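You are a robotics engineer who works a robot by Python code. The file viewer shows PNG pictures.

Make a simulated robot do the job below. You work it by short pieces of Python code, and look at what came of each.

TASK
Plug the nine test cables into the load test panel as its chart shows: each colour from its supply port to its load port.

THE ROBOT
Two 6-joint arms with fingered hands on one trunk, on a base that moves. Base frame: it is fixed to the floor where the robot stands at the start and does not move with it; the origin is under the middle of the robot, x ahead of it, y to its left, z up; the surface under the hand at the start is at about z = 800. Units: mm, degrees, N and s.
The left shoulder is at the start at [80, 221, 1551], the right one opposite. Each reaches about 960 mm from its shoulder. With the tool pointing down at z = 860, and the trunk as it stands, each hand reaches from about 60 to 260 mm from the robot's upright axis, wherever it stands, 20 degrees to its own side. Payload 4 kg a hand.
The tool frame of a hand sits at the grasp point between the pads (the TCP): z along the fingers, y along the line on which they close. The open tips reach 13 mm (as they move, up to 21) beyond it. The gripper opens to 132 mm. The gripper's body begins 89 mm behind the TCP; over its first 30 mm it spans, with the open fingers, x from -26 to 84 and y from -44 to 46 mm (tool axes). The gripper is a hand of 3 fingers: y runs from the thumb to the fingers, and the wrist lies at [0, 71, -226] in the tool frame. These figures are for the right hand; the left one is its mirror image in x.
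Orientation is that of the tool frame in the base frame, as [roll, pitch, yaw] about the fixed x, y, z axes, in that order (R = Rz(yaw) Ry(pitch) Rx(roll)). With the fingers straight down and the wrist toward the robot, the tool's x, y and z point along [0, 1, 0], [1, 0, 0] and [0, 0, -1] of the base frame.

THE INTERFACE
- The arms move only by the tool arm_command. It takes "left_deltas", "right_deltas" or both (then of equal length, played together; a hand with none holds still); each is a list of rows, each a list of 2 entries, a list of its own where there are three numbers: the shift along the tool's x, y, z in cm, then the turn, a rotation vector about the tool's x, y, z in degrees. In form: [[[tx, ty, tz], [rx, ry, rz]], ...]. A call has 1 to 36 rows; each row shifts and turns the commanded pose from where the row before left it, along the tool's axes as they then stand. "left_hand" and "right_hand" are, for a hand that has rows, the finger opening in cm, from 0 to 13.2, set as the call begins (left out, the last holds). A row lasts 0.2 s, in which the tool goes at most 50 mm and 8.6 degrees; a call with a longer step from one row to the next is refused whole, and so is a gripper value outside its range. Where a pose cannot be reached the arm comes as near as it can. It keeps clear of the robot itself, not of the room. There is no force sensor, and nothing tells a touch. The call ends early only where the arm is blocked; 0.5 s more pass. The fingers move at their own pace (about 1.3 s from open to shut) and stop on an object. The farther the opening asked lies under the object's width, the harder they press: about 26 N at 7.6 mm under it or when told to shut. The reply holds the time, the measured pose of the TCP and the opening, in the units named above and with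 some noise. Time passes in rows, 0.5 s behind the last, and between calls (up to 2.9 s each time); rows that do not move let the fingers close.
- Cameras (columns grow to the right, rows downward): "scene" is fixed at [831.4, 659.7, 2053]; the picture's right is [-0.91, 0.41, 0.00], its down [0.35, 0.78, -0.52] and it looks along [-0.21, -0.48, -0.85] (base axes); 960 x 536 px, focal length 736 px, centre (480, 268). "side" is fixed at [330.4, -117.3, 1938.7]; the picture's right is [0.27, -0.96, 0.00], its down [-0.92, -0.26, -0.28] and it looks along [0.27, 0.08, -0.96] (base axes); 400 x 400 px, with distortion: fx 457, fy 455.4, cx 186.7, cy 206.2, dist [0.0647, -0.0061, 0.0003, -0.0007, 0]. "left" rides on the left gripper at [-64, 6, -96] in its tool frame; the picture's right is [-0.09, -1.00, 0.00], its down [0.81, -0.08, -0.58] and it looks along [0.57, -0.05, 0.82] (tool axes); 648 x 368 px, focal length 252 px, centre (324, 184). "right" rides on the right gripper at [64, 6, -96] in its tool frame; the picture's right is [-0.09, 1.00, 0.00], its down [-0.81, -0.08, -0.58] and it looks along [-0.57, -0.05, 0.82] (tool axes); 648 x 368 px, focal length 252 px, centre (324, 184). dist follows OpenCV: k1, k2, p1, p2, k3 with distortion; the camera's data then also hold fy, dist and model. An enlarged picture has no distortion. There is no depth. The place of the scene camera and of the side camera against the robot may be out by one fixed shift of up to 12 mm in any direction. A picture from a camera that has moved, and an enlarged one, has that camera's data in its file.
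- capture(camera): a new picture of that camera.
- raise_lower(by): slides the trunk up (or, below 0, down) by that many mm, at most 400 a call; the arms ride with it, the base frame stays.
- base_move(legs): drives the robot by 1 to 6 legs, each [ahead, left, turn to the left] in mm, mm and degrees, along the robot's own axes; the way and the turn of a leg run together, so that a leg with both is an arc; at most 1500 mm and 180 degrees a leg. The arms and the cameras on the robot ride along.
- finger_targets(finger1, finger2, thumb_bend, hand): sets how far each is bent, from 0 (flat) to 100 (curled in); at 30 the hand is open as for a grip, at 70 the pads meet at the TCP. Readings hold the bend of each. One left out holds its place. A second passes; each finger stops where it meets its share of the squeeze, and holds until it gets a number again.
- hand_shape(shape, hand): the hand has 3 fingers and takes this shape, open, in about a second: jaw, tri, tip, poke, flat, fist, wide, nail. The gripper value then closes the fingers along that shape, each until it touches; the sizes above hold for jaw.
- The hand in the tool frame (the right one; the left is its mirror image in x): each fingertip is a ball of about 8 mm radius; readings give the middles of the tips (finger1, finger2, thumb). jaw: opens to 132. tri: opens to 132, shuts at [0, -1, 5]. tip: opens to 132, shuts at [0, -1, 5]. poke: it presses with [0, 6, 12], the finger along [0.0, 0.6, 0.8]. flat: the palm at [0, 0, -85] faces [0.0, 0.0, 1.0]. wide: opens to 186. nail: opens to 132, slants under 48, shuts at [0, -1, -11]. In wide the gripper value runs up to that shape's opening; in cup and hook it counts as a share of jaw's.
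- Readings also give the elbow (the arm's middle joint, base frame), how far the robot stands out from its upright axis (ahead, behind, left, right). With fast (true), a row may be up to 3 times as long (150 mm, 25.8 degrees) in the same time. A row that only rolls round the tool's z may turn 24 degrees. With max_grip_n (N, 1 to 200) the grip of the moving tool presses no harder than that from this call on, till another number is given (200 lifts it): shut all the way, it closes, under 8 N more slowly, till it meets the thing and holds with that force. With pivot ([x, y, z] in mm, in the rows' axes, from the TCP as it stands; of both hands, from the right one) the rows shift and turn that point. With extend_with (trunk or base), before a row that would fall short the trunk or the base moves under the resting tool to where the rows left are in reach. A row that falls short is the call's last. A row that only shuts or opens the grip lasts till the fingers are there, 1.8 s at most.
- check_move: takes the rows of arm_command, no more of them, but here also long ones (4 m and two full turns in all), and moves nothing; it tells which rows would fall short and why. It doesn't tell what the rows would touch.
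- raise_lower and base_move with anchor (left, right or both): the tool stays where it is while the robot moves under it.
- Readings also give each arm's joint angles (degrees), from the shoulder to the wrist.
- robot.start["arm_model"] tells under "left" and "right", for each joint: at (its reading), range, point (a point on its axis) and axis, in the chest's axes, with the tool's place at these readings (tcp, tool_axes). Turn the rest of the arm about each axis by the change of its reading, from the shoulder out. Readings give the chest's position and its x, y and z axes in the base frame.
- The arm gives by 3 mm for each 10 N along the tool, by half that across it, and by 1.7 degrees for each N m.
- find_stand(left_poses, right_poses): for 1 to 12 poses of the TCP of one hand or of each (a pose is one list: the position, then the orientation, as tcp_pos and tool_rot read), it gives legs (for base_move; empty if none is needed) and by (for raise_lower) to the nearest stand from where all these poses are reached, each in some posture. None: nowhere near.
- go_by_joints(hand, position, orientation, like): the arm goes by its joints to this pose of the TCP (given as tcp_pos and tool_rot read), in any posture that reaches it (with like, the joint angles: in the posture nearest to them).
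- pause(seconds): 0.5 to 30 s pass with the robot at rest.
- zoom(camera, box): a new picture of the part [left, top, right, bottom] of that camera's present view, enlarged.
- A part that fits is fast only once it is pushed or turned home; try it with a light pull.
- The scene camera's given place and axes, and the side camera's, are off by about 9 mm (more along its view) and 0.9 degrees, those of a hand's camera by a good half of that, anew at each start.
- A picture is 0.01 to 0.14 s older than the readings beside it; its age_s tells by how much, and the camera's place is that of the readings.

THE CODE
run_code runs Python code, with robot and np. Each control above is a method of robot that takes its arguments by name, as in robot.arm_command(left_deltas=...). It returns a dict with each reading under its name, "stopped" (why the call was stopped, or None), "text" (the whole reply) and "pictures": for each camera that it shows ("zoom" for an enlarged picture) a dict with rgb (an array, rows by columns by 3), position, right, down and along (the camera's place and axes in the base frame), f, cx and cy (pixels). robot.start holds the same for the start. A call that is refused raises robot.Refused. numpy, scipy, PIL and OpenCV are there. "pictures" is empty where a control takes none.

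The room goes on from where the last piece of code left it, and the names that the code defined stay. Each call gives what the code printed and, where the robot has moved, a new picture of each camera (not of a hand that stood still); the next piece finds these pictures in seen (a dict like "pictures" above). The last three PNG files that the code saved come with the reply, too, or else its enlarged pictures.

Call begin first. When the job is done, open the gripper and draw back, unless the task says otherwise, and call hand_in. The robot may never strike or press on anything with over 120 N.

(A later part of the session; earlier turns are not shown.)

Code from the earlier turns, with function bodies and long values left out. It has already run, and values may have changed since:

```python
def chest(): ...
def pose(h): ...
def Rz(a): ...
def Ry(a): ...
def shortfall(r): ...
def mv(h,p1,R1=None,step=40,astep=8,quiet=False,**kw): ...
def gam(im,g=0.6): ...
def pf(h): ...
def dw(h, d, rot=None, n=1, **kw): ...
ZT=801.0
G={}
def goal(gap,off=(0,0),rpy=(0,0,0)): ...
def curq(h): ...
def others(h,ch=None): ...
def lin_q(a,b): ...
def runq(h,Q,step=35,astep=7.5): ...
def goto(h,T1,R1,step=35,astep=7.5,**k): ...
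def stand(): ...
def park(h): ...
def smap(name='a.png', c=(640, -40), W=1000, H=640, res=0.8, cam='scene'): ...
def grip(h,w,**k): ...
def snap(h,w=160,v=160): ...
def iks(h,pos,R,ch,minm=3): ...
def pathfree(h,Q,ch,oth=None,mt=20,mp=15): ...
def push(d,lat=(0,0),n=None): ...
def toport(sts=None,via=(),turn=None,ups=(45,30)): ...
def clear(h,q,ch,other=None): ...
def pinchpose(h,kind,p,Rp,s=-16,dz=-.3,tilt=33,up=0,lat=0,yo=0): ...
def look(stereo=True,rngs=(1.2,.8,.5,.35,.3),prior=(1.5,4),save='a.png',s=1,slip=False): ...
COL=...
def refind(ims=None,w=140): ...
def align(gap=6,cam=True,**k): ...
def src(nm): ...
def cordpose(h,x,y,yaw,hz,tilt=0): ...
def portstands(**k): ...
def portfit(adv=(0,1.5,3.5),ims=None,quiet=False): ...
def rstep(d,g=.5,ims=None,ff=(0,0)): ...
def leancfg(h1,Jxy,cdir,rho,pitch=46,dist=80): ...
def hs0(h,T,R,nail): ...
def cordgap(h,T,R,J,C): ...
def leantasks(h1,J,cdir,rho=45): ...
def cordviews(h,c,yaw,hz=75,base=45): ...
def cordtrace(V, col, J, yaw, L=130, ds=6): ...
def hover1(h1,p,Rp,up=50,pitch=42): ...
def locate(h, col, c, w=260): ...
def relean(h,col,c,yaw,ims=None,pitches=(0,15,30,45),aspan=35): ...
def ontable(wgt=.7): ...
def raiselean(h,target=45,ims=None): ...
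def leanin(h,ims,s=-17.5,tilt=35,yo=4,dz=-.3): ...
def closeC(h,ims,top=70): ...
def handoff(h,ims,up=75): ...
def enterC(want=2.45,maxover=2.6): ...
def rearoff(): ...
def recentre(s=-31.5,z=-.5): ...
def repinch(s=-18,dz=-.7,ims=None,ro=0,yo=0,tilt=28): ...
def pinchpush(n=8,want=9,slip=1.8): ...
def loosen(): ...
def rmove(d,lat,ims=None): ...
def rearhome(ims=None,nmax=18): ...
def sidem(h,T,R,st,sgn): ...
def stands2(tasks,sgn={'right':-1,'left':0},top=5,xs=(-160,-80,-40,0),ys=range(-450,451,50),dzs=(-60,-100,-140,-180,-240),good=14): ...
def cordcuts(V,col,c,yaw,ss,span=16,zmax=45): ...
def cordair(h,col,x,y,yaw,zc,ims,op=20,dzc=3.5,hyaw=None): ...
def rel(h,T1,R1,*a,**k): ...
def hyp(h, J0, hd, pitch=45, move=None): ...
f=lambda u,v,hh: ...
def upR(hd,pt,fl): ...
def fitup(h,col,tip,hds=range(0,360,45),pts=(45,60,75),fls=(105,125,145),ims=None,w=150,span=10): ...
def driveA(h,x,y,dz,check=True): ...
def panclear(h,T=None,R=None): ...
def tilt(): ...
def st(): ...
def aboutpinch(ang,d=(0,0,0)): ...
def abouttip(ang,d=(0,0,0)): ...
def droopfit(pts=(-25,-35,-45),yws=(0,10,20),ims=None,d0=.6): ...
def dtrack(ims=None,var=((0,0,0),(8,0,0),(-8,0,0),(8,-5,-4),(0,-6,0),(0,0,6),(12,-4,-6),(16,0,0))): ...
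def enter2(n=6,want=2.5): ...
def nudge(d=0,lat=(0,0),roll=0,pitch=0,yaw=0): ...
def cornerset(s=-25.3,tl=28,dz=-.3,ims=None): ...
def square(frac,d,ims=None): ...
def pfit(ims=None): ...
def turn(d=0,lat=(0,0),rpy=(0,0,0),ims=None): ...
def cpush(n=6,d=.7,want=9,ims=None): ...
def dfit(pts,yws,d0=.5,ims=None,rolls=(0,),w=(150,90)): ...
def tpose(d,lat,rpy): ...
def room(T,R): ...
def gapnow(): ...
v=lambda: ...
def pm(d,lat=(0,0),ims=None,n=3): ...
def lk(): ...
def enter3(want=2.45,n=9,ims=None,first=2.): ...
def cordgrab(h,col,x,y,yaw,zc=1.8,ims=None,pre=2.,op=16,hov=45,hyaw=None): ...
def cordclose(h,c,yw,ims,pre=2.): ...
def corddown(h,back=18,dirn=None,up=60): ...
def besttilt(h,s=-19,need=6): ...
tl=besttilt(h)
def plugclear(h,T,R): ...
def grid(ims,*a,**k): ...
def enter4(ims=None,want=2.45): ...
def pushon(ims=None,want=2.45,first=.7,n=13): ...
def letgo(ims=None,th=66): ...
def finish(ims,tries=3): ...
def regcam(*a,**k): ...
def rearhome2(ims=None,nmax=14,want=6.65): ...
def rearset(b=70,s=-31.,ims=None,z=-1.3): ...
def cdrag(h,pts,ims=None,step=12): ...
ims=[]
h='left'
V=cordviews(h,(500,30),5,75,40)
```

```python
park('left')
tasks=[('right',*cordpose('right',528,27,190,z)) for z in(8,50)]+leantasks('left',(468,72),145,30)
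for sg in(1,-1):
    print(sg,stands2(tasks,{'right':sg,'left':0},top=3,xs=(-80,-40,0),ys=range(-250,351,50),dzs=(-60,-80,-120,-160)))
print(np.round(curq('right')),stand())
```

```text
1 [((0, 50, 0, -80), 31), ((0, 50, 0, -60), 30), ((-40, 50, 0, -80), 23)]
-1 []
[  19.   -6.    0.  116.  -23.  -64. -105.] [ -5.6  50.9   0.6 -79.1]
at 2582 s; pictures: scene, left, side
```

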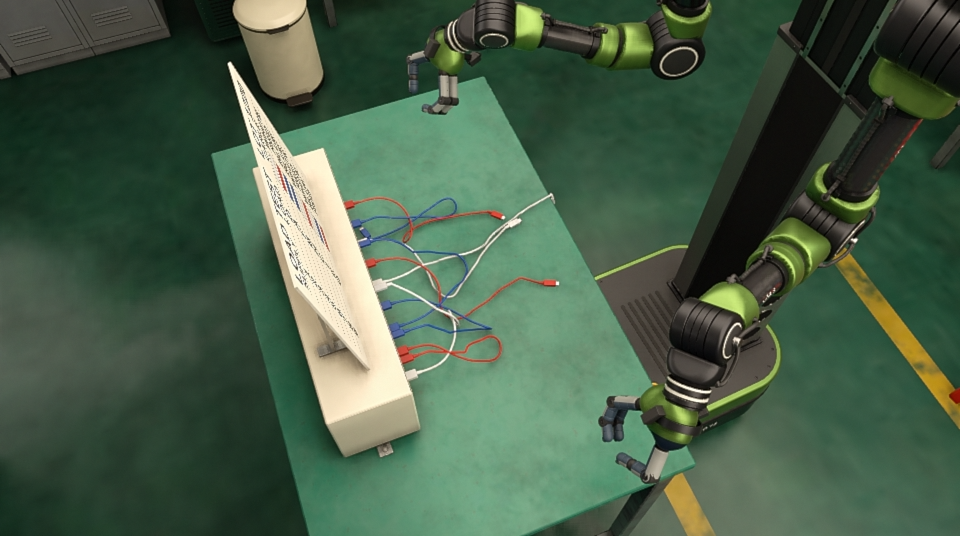

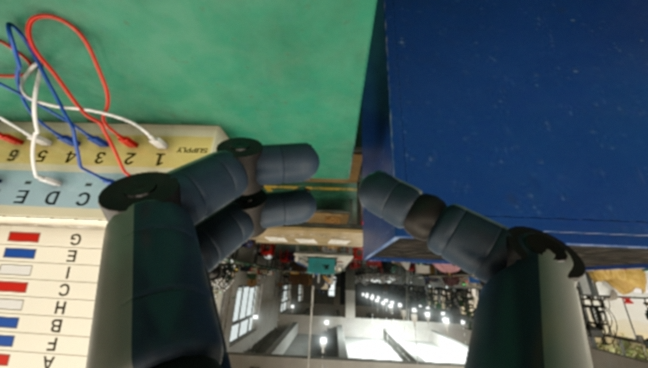

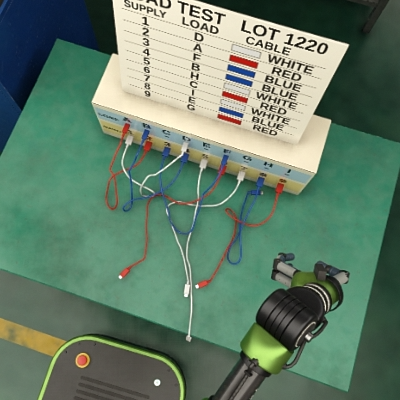

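```python
ims=[]
c,yw=cordgrab('right','red',526,26,190,1.8,ims,op=14)
ims.append(snap('right',560,150))
grid(ims,'a.png');smap('b.png',(540,20),500,360,.5)
```

```text
cord [525.6  28.3 802.8] yaw 197.5 n 15 dia 3.6
 cord [525.2  29.5 802.8] yaw 197.7 n 15 dia 3.6
[76.0, 76.0, 62.0] [[11.3, 3.4, -9.8], [-12.0, 3.7, -9.7], [0.0, -5.9, -10.7]] 0.1 nail
at 2598 s; pictures: scene, right, side, a.png, b.png
```

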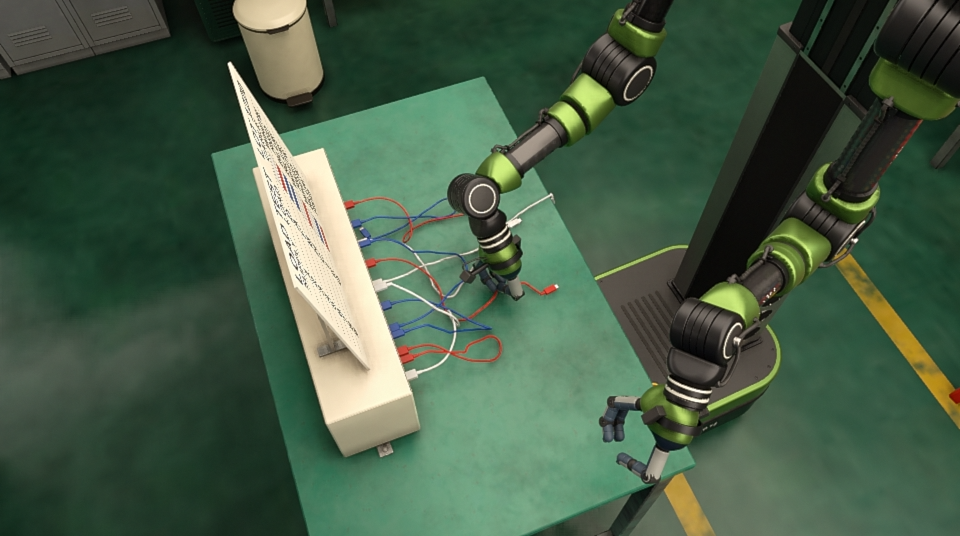

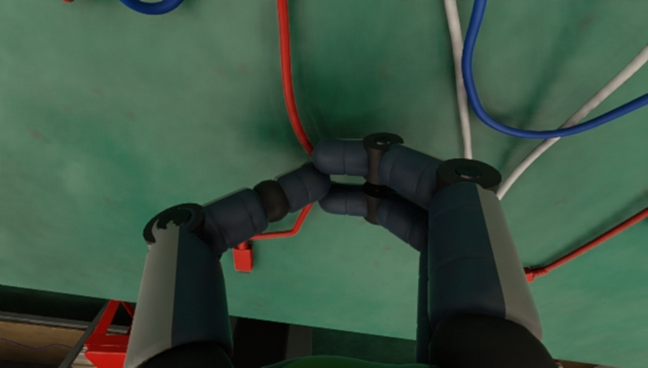

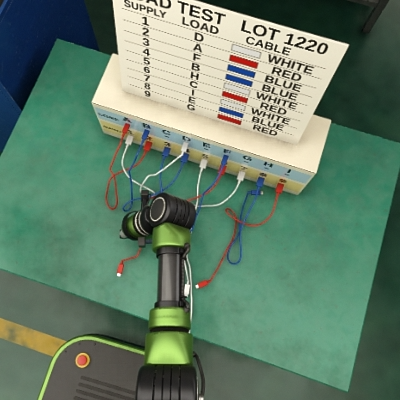

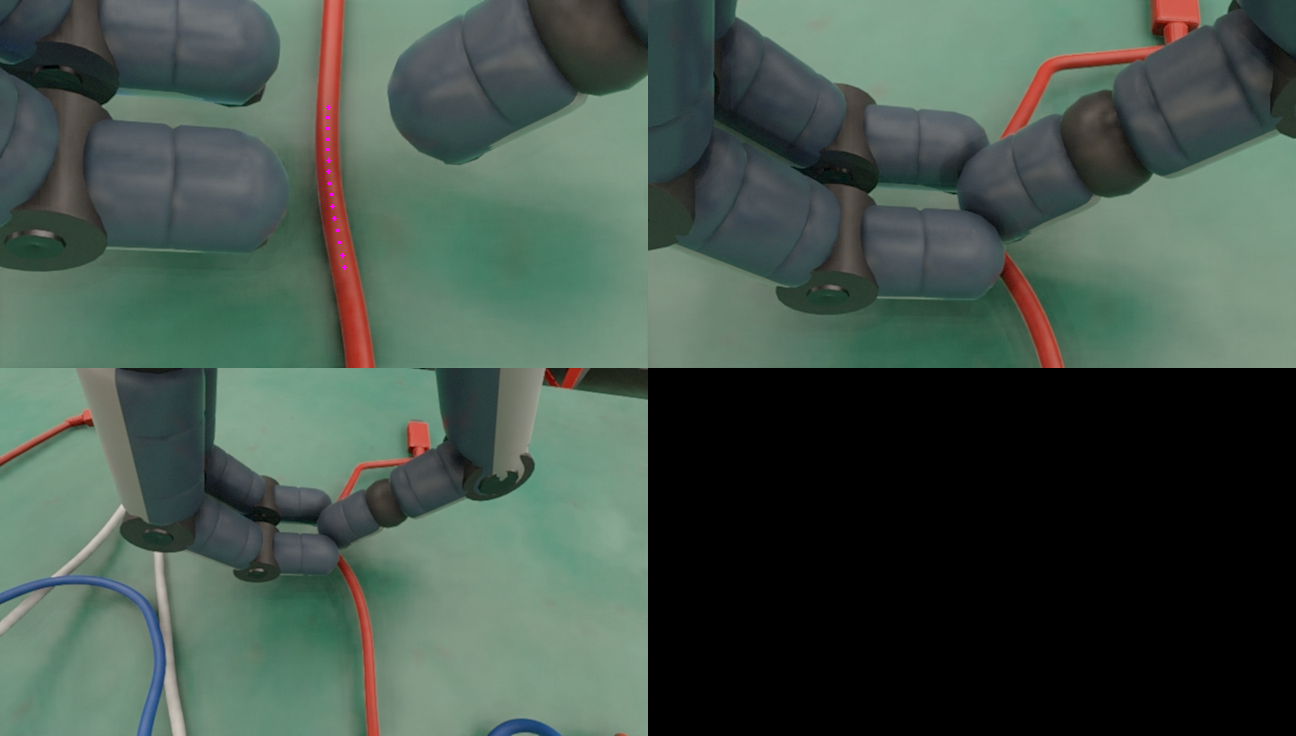

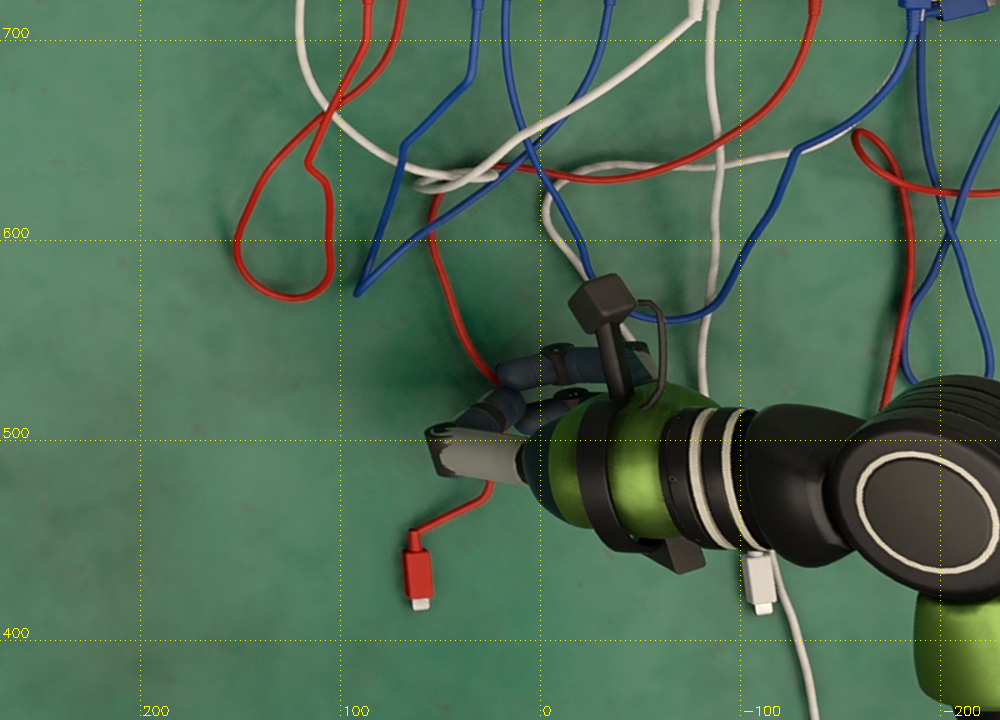

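```python
ims=[];h='left';dw('right',[0,0,10],n=3)
G['col']='red';hd=184;p=np.array([421,57,ZT+3.])
hover1(h,p,Rz(hd),up=55)
im=relean(h,'red',np.array([434,58,ZT+8.]),hd,ims,pitches=(5,20,35,50))
raiselean(h,target=47,ims=ims);tl=besttilt(h);print(tl)
grid(ims,'a.png')
```

```text
!! None ["left hand out of reach, approached as far as the arm can: row 15 (row 15: the arm would meet the robot's body; short by 8.0 mm and 6.0 degrees)"]
Traceback (most recent call last):
  File "code403", line 3, in <module>
    hover1(h,p,Rz(hd),up=55)
    ~~~~~~^^^^^^^^^^^^^^^^^^
RuntimeError: move fell short
at 2608 s; pictures: scene, right, left, side
```

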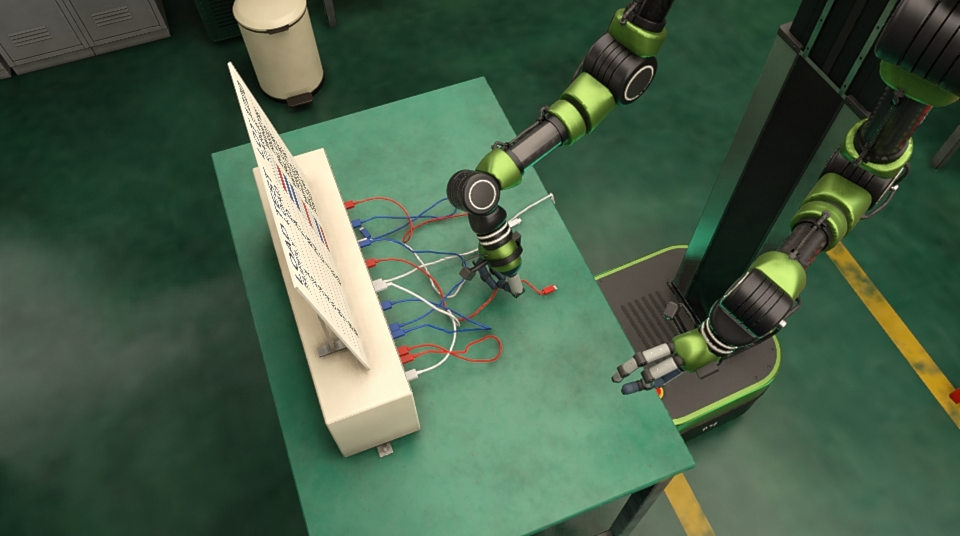

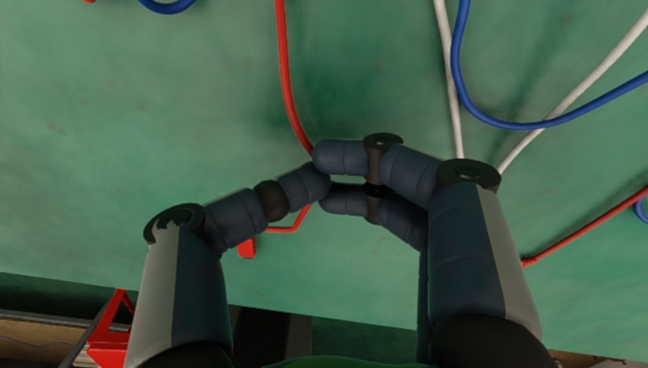

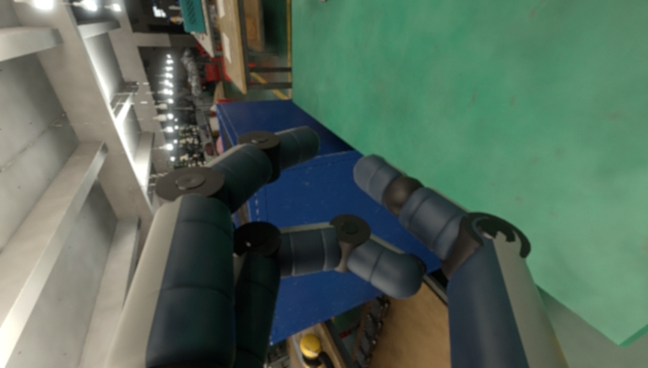

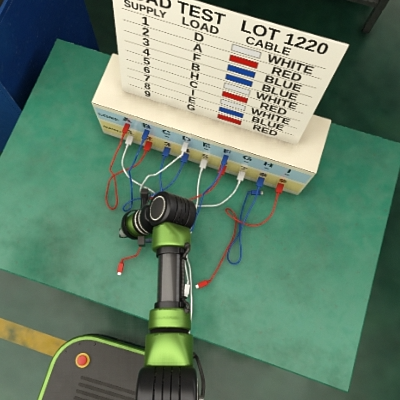

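```python
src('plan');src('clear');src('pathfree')
R0=Rz(hd)@Ry(42);c=p+Rz(hd)@[-15,0,0];c[2]=ZT+16
T,R=pinchpose(h,'C',c+R0@[15,0,0],R0,yo=-4);T=T+R0[:,2]*12+[0,0,45]
print(np.round(curq(h)),np.round(pose(h)[0]))
for q in iks(h,T,R,chest(),0): print(np.round(q),clear(h,q,chest()))
print(clear(h,curq(h),chest()))
```

```text
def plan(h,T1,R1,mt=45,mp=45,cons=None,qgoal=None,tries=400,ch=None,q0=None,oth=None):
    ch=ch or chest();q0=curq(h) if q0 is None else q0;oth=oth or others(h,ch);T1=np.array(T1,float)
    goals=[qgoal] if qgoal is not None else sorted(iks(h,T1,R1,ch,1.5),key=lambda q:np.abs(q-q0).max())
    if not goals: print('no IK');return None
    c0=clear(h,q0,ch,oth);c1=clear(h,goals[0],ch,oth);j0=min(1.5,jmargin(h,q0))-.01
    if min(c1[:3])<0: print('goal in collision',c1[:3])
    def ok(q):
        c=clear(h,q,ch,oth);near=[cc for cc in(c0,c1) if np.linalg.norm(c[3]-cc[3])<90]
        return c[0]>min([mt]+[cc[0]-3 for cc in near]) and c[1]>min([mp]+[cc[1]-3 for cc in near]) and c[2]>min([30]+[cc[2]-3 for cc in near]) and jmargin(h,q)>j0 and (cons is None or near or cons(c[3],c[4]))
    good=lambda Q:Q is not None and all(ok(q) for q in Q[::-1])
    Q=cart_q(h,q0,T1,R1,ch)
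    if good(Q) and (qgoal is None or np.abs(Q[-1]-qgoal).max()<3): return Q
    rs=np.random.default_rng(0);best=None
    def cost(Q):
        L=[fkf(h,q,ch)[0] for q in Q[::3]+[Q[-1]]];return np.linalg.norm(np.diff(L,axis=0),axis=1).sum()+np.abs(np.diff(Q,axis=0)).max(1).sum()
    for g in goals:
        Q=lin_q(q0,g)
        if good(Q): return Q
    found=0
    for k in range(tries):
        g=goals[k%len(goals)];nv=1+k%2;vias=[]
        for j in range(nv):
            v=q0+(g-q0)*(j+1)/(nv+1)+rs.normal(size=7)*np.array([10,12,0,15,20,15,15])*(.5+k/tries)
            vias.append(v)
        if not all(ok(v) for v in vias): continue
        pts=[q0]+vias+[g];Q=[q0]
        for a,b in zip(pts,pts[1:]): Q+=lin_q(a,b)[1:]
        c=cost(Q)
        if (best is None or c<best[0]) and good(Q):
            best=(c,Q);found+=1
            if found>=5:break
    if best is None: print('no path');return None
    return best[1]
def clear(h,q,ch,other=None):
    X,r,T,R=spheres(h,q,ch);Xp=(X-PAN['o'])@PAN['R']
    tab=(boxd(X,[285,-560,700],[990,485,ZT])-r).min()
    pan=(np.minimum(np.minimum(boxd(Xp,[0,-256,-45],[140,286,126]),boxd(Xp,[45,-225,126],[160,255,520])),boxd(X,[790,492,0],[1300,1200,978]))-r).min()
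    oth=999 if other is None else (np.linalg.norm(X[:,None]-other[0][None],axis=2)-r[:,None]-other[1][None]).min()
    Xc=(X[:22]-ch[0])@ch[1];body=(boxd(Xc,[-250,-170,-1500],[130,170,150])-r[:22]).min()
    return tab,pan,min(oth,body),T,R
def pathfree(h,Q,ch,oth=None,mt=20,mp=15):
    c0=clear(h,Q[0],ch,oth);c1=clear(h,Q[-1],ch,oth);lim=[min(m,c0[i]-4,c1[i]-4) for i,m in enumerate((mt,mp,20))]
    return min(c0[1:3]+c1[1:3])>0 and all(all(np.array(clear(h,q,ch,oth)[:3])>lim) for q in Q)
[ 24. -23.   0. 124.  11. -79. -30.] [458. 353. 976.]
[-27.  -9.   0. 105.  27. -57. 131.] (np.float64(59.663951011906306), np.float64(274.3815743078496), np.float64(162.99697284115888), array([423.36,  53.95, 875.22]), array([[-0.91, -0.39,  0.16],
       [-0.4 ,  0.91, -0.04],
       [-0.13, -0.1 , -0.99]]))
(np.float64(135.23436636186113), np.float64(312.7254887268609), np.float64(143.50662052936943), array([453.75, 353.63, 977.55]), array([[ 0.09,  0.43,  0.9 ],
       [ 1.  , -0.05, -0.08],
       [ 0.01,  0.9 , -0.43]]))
at 2608 s; pictures: none, as the robot has not moved
```

```python
q0=curq(h);g=iks(h,T,R,chest(),0)[0];v=q0+(g-q0)*.1;v[5]=-55
Q=lin_q(q0,v)+lin_q(v,g)[1:];oth=others(h,chest())
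print([np.round(clear(h,q,chest(),oth)[:3]) for q in Q[::max(1,len(Q)//8)]])
if pathfree(h,Q,chest(),oth,mt=40):
    print(runq(h,Q,35,7.5))
    ims=[]
    im=relean(h,'red',np.array([434,58,ZT+8.]),hd,ims,pitches=(5,20,35,50))
    raiselean(h,target=47,ims=ims);tl=besttilt(h);print(tl)
    grid(ims,'a.png')
```

```text
[array([135., 313., 144.]), array([168., 288., 145.]), array([180., 266., 147.]), array([170., 240., 150.]), array([158., 221., 154.]), array([141., 217., 120.]), array([114., 226.,  70.]), array([ 90., 250.,  24.]), array([ 72., 260.,  11.])]
at 2608 s; pictures: none, as the robot has not moved
```

```python
cs=[np.round(clear(h,q,chest(),oth)[2]) for q in Q];print(cs)
k=max(i for i in range(len(Q)) if min(cs[:i+1])>70)
print(runq(h,Q[:k+1],35,7.5))
goto(h,T,R)
ims=[]
im=relean(h,'red',np.array([434,58,ZT+8.]),hd,ims,pitches=(5,20,35,50))
raiselean(h,target=47,ims=ims);tl=besttilt(h);print(tl)
grid(ims,'a.png')
```

```text
[np.float64(144.0), np.float64(144.0), np.float64(144.0), np.float64(144.0), np.float64(145.0), np.float64(145.0), np.float64(145.0), np.float64(146.0), np.float64(146.0), np.float64(147.0), np.float64(147.0), np.float64(148.0), np.float64(148.0), np.float64(149.0), np.float64(149.0), np.float64(150.0), np.float64(151.0), np.float64(151.0), np.float64(152.0), np.float64(153.0), np.float64(154.0), np.float64(154.0), np.float64(151.0), np.float64(141.0), np.float64(130.0), np.float64(120.0), np.float64(110.0), np.float64(100.0), np.float64(90.0), np.float64(80.0), np.float64(70.0), np.float64(60.0), np.float64(50.0), np.float64(41.0), np.float64(32.0), np.float64(24.0), np.float64(18.0), np.float64(14.0), np.float64(10.0), np.float64(8.0), np.float64(11.0), np.float64(19.0), np.float64(29.0), np.float64(36.0), np.float64(31.0)]
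True
 blob [440.  69.] axis 4
 plug [425.4  66.7 803.3] [   0.4   14.3 -173.1] 95 84 tip h 0.7 pinch h 6.5
 plug [428.9  66.9 803. ] [  -1.4   24.8 -175.4] 106 98 tip h -0.7 pinch h 9.1
 plug [434.4  66.8 804.4] [   0.1   37.8 -177.3] 116 112 tip h -0.5 pinch h 13.9
 plug [439.5  66.7 805. ] [   0.1   48.  -178.4] 113 109 tip h -0.8 pinch h 16.6
[(37, (8, 31)), (35, (12, 29)), (33, (15, 26)), (31, (19, 24))]
37
at 2619 s; pictures: scene, right, left, side, a.png
```

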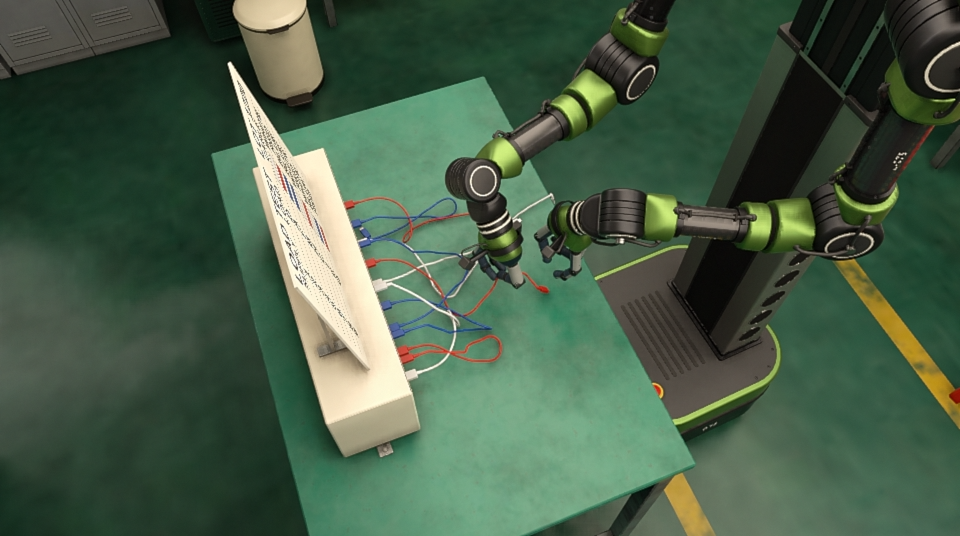

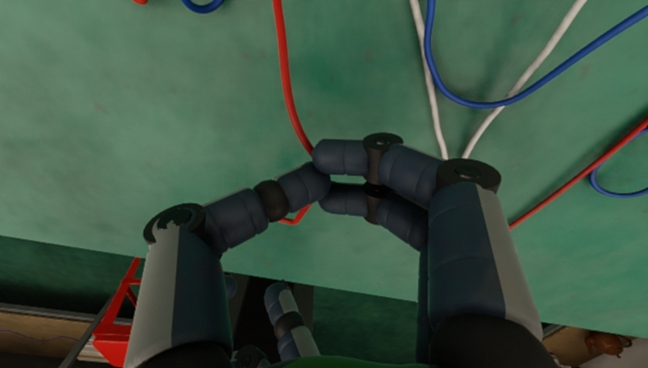

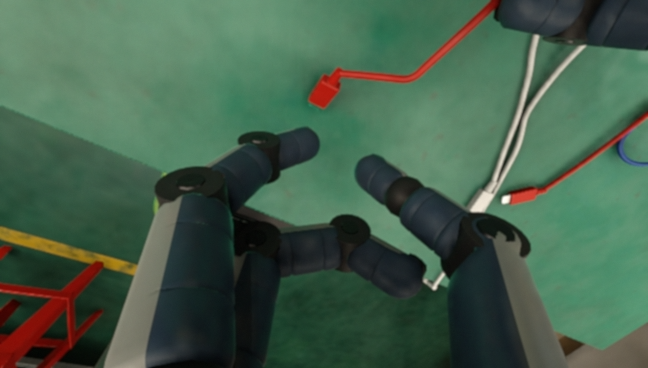

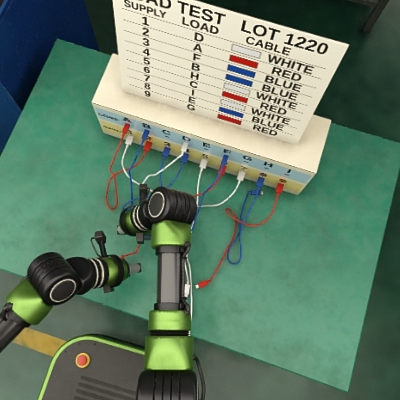

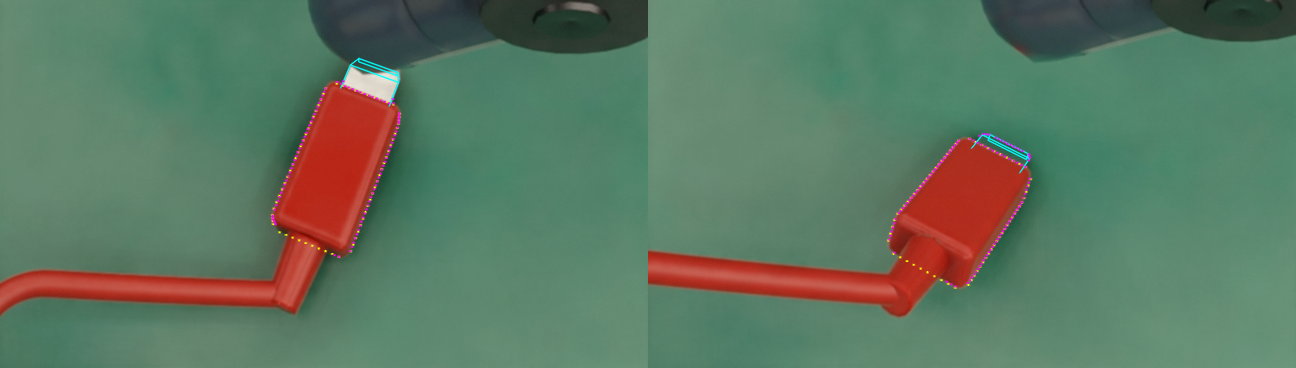

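```python
ims=[]
leanin(h,ims,s=-19,tilt=tl,dz=-.5)
if closeC(h,ims): handoff(h,ims)
grid(ims,'a.png')
```

```text
room ((8, (19, 13)), 15, array([ 8.2, 10.5]), 31, 253)
 plug [438.5  66.1 804.8] [  -0.1   48.7 -178.3] 112 106 tip h -1.1 pinch h 16.5
 plug [438.6  66.1 804.6] [  -0.    48.5 -178.1] 97 92
 plug [439.3  66.1 805.7] [   0.1   48.6 -177.8] 65 63
 err [ 1.6  0.5 -1.1]
 plug [439.6  65.7 805. ] [  -0.4   48.4 -178.5] 64 61
 err [-0.3 -0.1 -0.2]
 tips in plug frame [-18.11 -18.06  -1.06] [-19.6   18.5    0.29] [65.0, 100.0, 65.0]
 gaps [17.8, 14.5, 11.2, 9.5, 9.1]
 fit 55 49 turn in hand [14.1 -4.2 -1.8] hand tilt 32 tips [[-18.4, -12.8, -0.9], [-18.5, 11.5, -0.5]]
 fit 55 48 turn in hand [0.9 0.9 0.3] hand tilt 33 tips [[-18.5, -12.6, -1.0], [-18.5, 11.7, -1.0]]
[67.0, 100.0, 71.0] [[-11.9, 11.9, 7.3], [12.8, -22.1, -44.8], [-0.1, -9.0, 3.6]] 9.1 fingers
at 2641 s; pictures: scene, right, left, side, a.png
```

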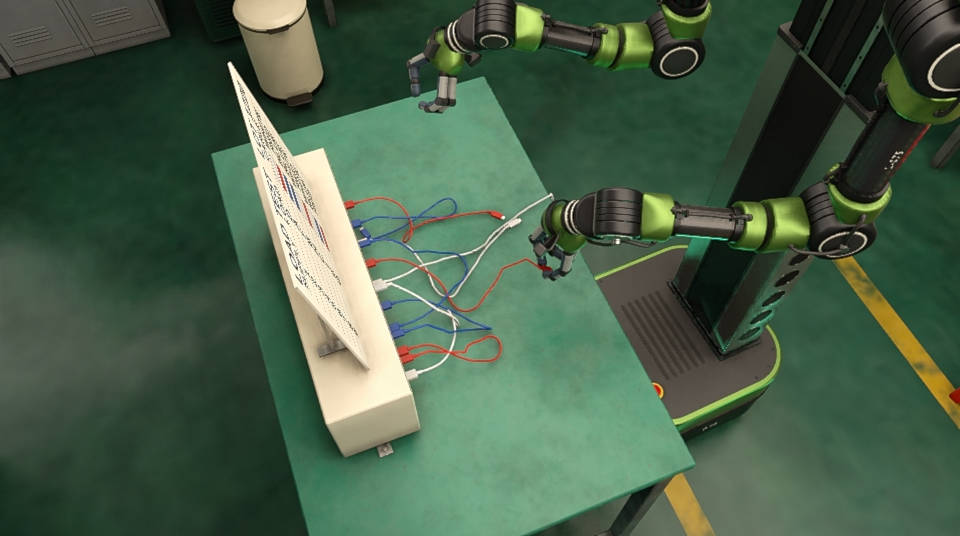

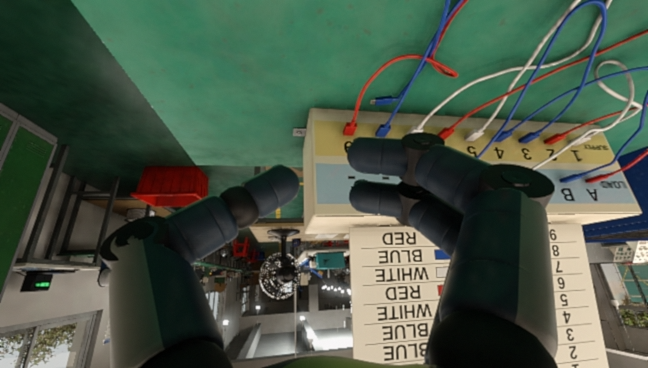

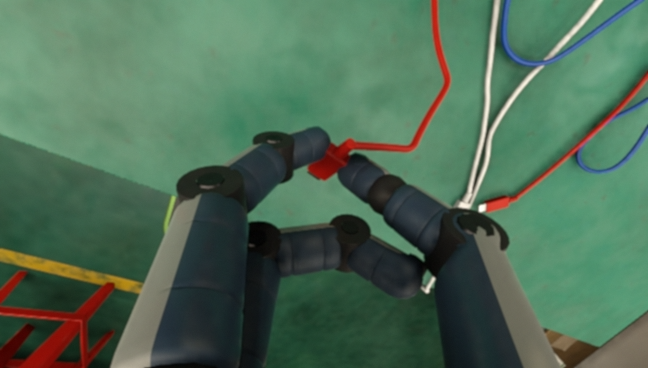

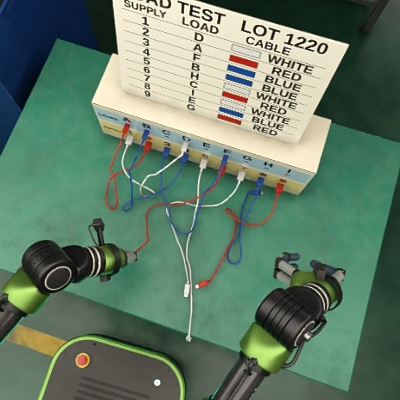

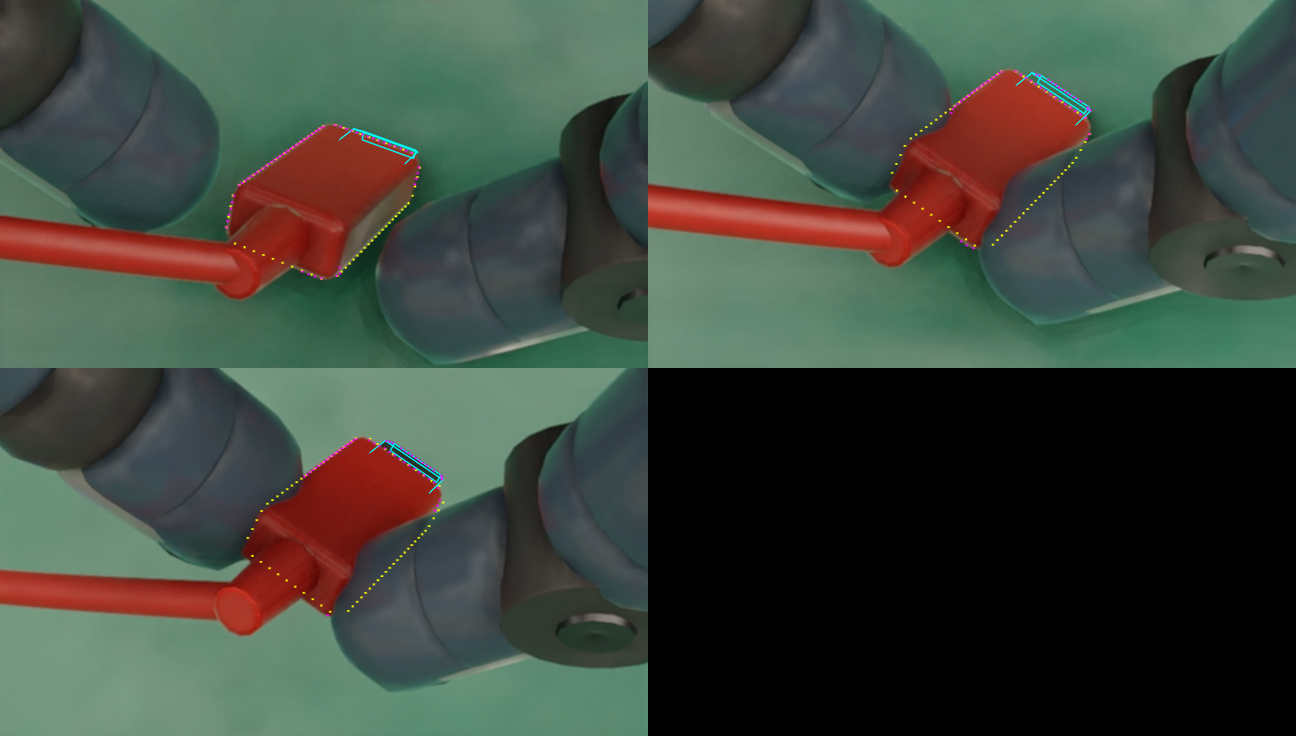

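```python
G['port']='C';print(COL['C'],plugclear(h,*goal(-3)))
sts=portstands(top=8,dzs=(-60,-80,-100,-140));print(sts,stand());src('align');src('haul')
```

```text
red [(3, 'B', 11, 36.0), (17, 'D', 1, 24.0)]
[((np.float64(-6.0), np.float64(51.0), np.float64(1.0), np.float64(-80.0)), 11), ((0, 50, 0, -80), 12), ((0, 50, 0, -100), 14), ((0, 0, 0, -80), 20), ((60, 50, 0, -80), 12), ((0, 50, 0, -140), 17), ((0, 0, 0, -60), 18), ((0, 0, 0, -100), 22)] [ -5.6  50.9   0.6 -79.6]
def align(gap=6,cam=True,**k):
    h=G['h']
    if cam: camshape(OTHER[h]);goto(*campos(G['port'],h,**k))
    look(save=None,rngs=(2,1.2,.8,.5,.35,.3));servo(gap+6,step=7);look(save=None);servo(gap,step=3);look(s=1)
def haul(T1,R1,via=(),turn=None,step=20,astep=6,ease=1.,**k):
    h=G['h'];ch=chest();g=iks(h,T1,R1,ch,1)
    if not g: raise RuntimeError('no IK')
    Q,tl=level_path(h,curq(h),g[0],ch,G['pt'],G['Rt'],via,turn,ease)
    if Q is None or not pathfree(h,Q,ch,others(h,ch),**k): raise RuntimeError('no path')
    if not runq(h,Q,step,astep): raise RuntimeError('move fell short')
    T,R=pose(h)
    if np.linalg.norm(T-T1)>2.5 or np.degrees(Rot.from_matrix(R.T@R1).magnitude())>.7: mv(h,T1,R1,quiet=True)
at 2641 s; pictures: none, as the robot has not moved
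```

```python
toport(sts=[tuple(stand())],via=[np.array([540,60,930.])])
align(gap=4)
```

```text
to stand (np.float64(-5.6), np.float64(50.9), np.float64(0.6), np.float64(-79.59999999999991))
 fit 50 47 0.027 shift in hand [ 0.26  0.1  -0.39] [-0.19 -1.3  -0.23] hand tilt 32
 tips in plug frame [-18.76 -12.74  -0.21] [-18.85  11.54  -0.18] [67.0, 100.0, 69.0]
[67.0, 100.0, 69.0] [[-11.9, 11.9, 7.3], [12.8, -22.1, -44.8], [-0.1, -9.0, 3.6]] 9.0 fingers
 fit 119 102 0.048 shift in hand [-0.71 -0.19  0.52] [0.02 0.61 0.14] 
 tip rel. port (in,left,up) [-39.99  -0.37   4.33] rpy [-0.27 -0.49  0.18]
 fit 112 91 0.061 shift in hand [ 0.04  0.04 -0.08] [-0.28 -0.36 -0.31] 
 tip rel. port (in,left,up) [-10.55  -1.18  -0.01] rpy [-0.32 -0.34 -0.72]
 fit 105 86 0.054 shift in hand [-0.03  0.01  0.1 ] [-0.54 -1.59 -0.18] 
 tip rel. port (in,left,up) [-3.85  0.09 -0.2 ] rpy [-0.22 -1.48  0.05]
at 2656 s; pictures: scene, right, left, side, a.png
```

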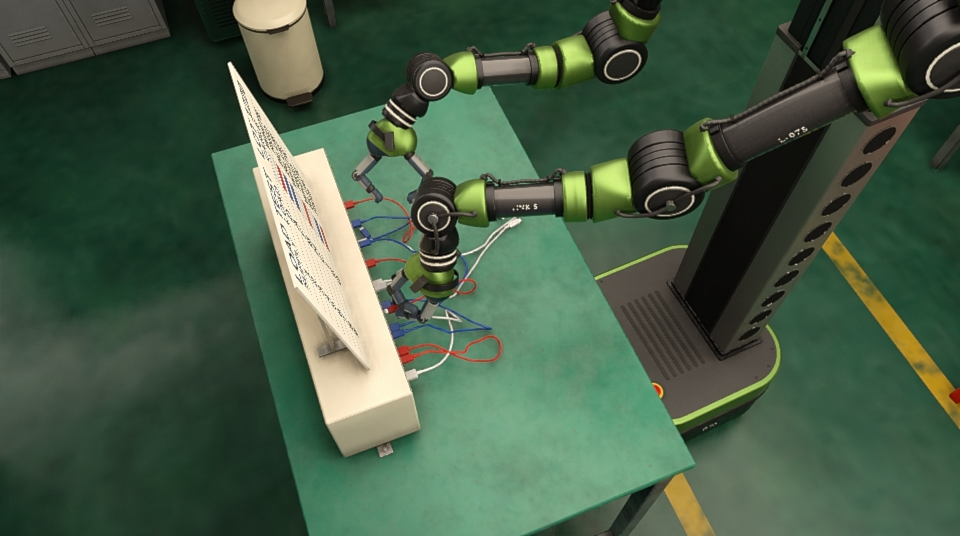

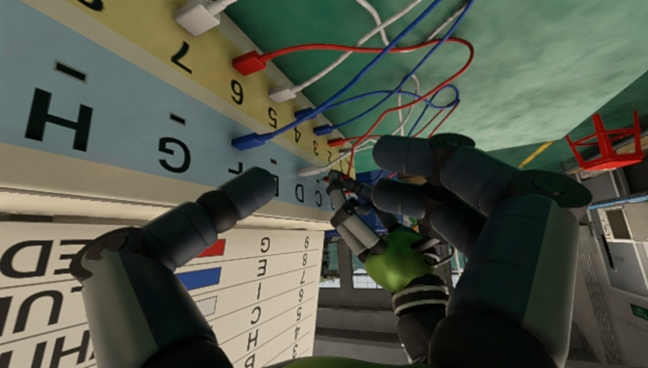

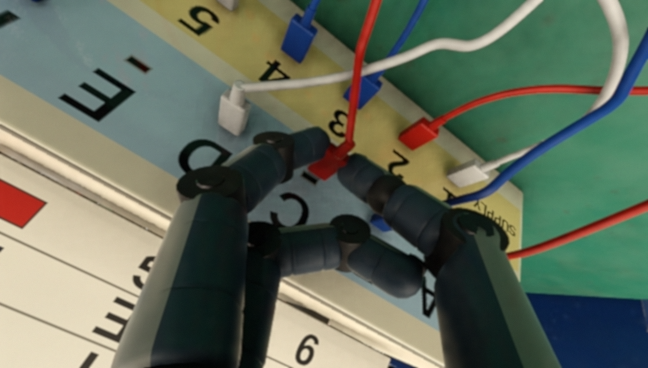

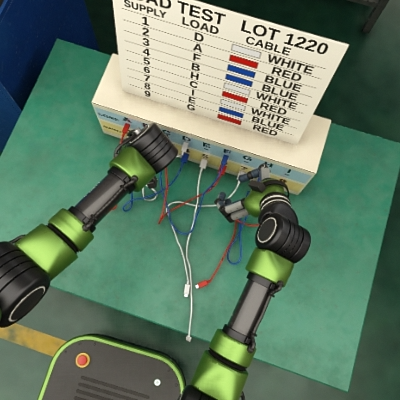

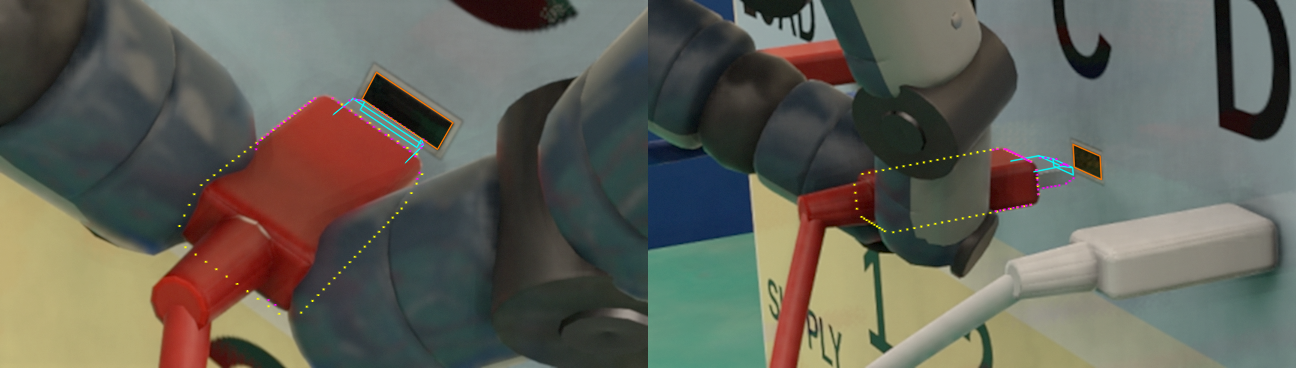

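```python
ims=[];ok=enter4(ims);print(ok);grid(ims,'a.png')
```

```text
tip [-1.52  0.39  0.13] rpy [-10.6  -2.7  -3.7] tilt 30.0 pinch [-17.7  -1.1  -0.3] 10.4 clear (np.float64(16.0), 0)
 tip [-1.73  0.65  2.05] rpy [-5.  -9.8 -2.1] tilt 22.8 pinch [-15.8  -2.5   0.1] 9.2 clear (np.float64(15.6), 0)
 tip [ 0.57  0.45 -0.02] rpy [-4.1 -6.4 -2.5] tilt 26.3 pinch [-18.8  -2.1   0.3] 9.2 clear (np.float64(15.6), 0)
not lined up
False
at 2659 s; pictures: scene, left, side, a.png
```

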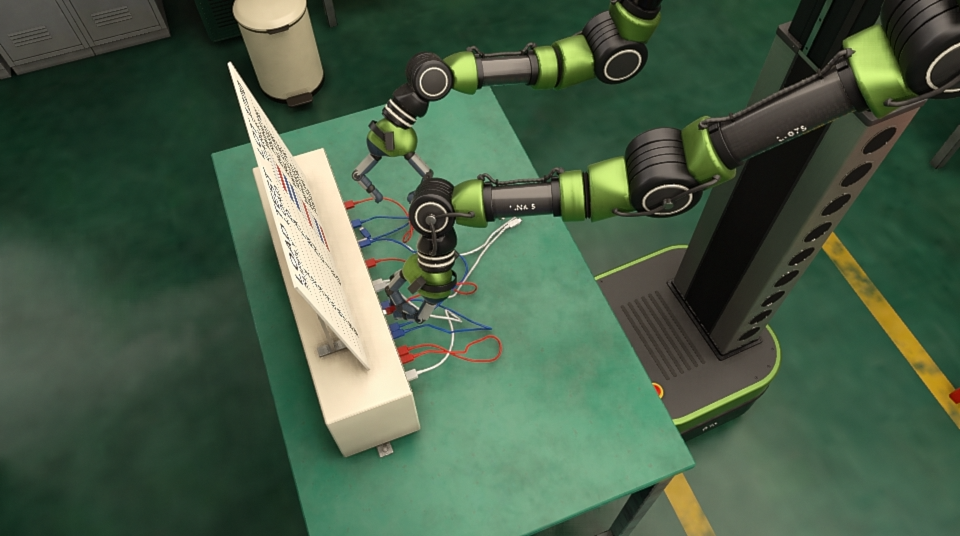

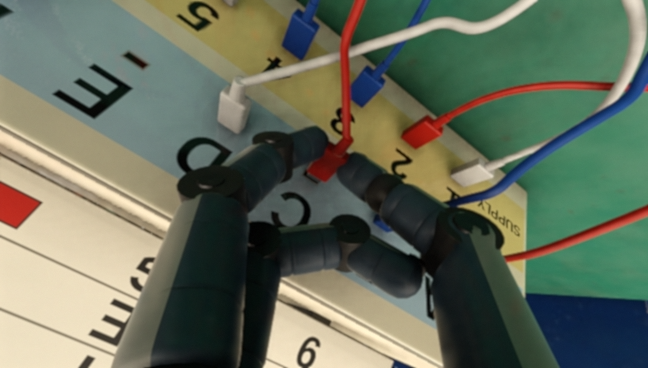

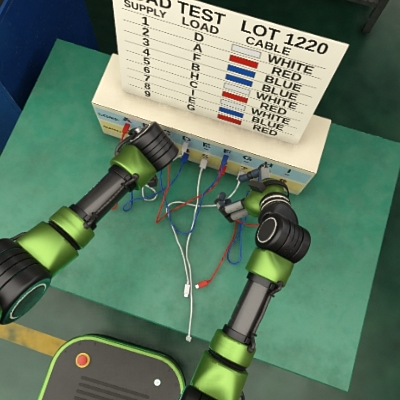

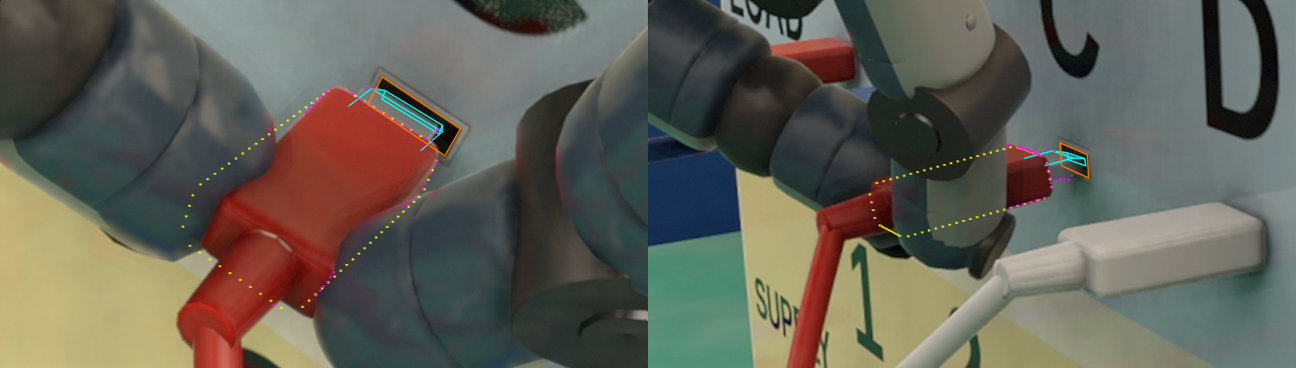

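```python
push(-3,(0,0),n=2);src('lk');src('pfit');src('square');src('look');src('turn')
ims=[];refind(ims);look(s=1,rngs=(2,1.2,.8,.5,.35,.3));pf(h)
```

```text
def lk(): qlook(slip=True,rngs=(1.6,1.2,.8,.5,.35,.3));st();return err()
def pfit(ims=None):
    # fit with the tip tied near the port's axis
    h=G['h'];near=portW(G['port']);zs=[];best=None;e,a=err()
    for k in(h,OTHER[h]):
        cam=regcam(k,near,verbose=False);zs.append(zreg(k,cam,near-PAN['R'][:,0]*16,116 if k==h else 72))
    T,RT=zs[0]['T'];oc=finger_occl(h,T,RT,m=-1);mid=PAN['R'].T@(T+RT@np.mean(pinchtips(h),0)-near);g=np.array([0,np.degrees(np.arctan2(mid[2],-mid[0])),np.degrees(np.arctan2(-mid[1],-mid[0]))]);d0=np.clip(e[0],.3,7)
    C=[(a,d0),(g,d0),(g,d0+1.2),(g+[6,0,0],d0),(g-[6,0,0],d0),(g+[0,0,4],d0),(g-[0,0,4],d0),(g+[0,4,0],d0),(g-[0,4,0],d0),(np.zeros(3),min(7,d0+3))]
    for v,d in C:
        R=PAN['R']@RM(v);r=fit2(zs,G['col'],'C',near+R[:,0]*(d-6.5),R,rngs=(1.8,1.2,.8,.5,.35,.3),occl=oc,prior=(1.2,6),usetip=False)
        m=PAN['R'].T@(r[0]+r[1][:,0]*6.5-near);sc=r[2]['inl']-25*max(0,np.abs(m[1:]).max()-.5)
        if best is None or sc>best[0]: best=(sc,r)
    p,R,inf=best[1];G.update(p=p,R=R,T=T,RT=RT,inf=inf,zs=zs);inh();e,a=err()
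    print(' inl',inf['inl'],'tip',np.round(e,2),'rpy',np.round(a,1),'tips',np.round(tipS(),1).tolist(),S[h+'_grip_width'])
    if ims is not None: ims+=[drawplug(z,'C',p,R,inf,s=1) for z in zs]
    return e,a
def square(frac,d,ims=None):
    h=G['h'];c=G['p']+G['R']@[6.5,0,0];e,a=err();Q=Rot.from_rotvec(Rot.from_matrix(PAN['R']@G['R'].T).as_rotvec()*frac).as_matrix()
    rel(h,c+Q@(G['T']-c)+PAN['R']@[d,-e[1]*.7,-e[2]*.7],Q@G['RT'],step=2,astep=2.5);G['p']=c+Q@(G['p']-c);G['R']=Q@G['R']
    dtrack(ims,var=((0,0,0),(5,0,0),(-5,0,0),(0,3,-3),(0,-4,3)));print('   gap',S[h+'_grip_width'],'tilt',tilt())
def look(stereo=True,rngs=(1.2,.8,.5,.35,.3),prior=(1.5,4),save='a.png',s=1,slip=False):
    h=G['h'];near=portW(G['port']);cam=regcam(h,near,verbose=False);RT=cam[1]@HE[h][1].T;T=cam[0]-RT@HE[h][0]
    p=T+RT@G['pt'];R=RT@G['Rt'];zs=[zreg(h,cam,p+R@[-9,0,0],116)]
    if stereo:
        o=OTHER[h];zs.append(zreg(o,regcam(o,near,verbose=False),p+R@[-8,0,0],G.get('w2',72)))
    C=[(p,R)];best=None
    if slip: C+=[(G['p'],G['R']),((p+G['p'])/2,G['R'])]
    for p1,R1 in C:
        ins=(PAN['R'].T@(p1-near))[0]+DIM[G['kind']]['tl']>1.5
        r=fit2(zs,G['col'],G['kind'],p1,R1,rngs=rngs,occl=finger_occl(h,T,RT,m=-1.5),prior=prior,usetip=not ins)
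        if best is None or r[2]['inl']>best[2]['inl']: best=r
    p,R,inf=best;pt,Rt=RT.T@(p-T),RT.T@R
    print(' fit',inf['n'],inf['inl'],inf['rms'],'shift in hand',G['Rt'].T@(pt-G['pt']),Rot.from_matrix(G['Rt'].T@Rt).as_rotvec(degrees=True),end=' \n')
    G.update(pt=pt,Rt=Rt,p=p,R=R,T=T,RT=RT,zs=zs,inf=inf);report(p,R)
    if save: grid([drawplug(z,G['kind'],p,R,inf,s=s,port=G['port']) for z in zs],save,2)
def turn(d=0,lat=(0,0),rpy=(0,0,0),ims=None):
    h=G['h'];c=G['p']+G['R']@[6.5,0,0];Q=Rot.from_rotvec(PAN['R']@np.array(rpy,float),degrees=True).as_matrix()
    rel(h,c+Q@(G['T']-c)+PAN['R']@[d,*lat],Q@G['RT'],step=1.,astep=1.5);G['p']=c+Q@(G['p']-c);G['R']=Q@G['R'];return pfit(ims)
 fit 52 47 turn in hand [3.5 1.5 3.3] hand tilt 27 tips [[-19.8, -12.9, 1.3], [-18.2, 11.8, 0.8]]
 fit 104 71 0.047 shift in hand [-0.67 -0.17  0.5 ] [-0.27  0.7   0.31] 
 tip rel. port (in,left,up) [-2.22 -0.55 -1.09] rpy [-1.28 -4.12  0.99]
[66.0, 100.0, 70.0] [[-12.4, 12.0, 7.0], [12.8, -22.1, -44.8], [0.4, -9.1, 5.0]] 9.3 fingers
at 2660 s; pictures: scene, side, a.png
```

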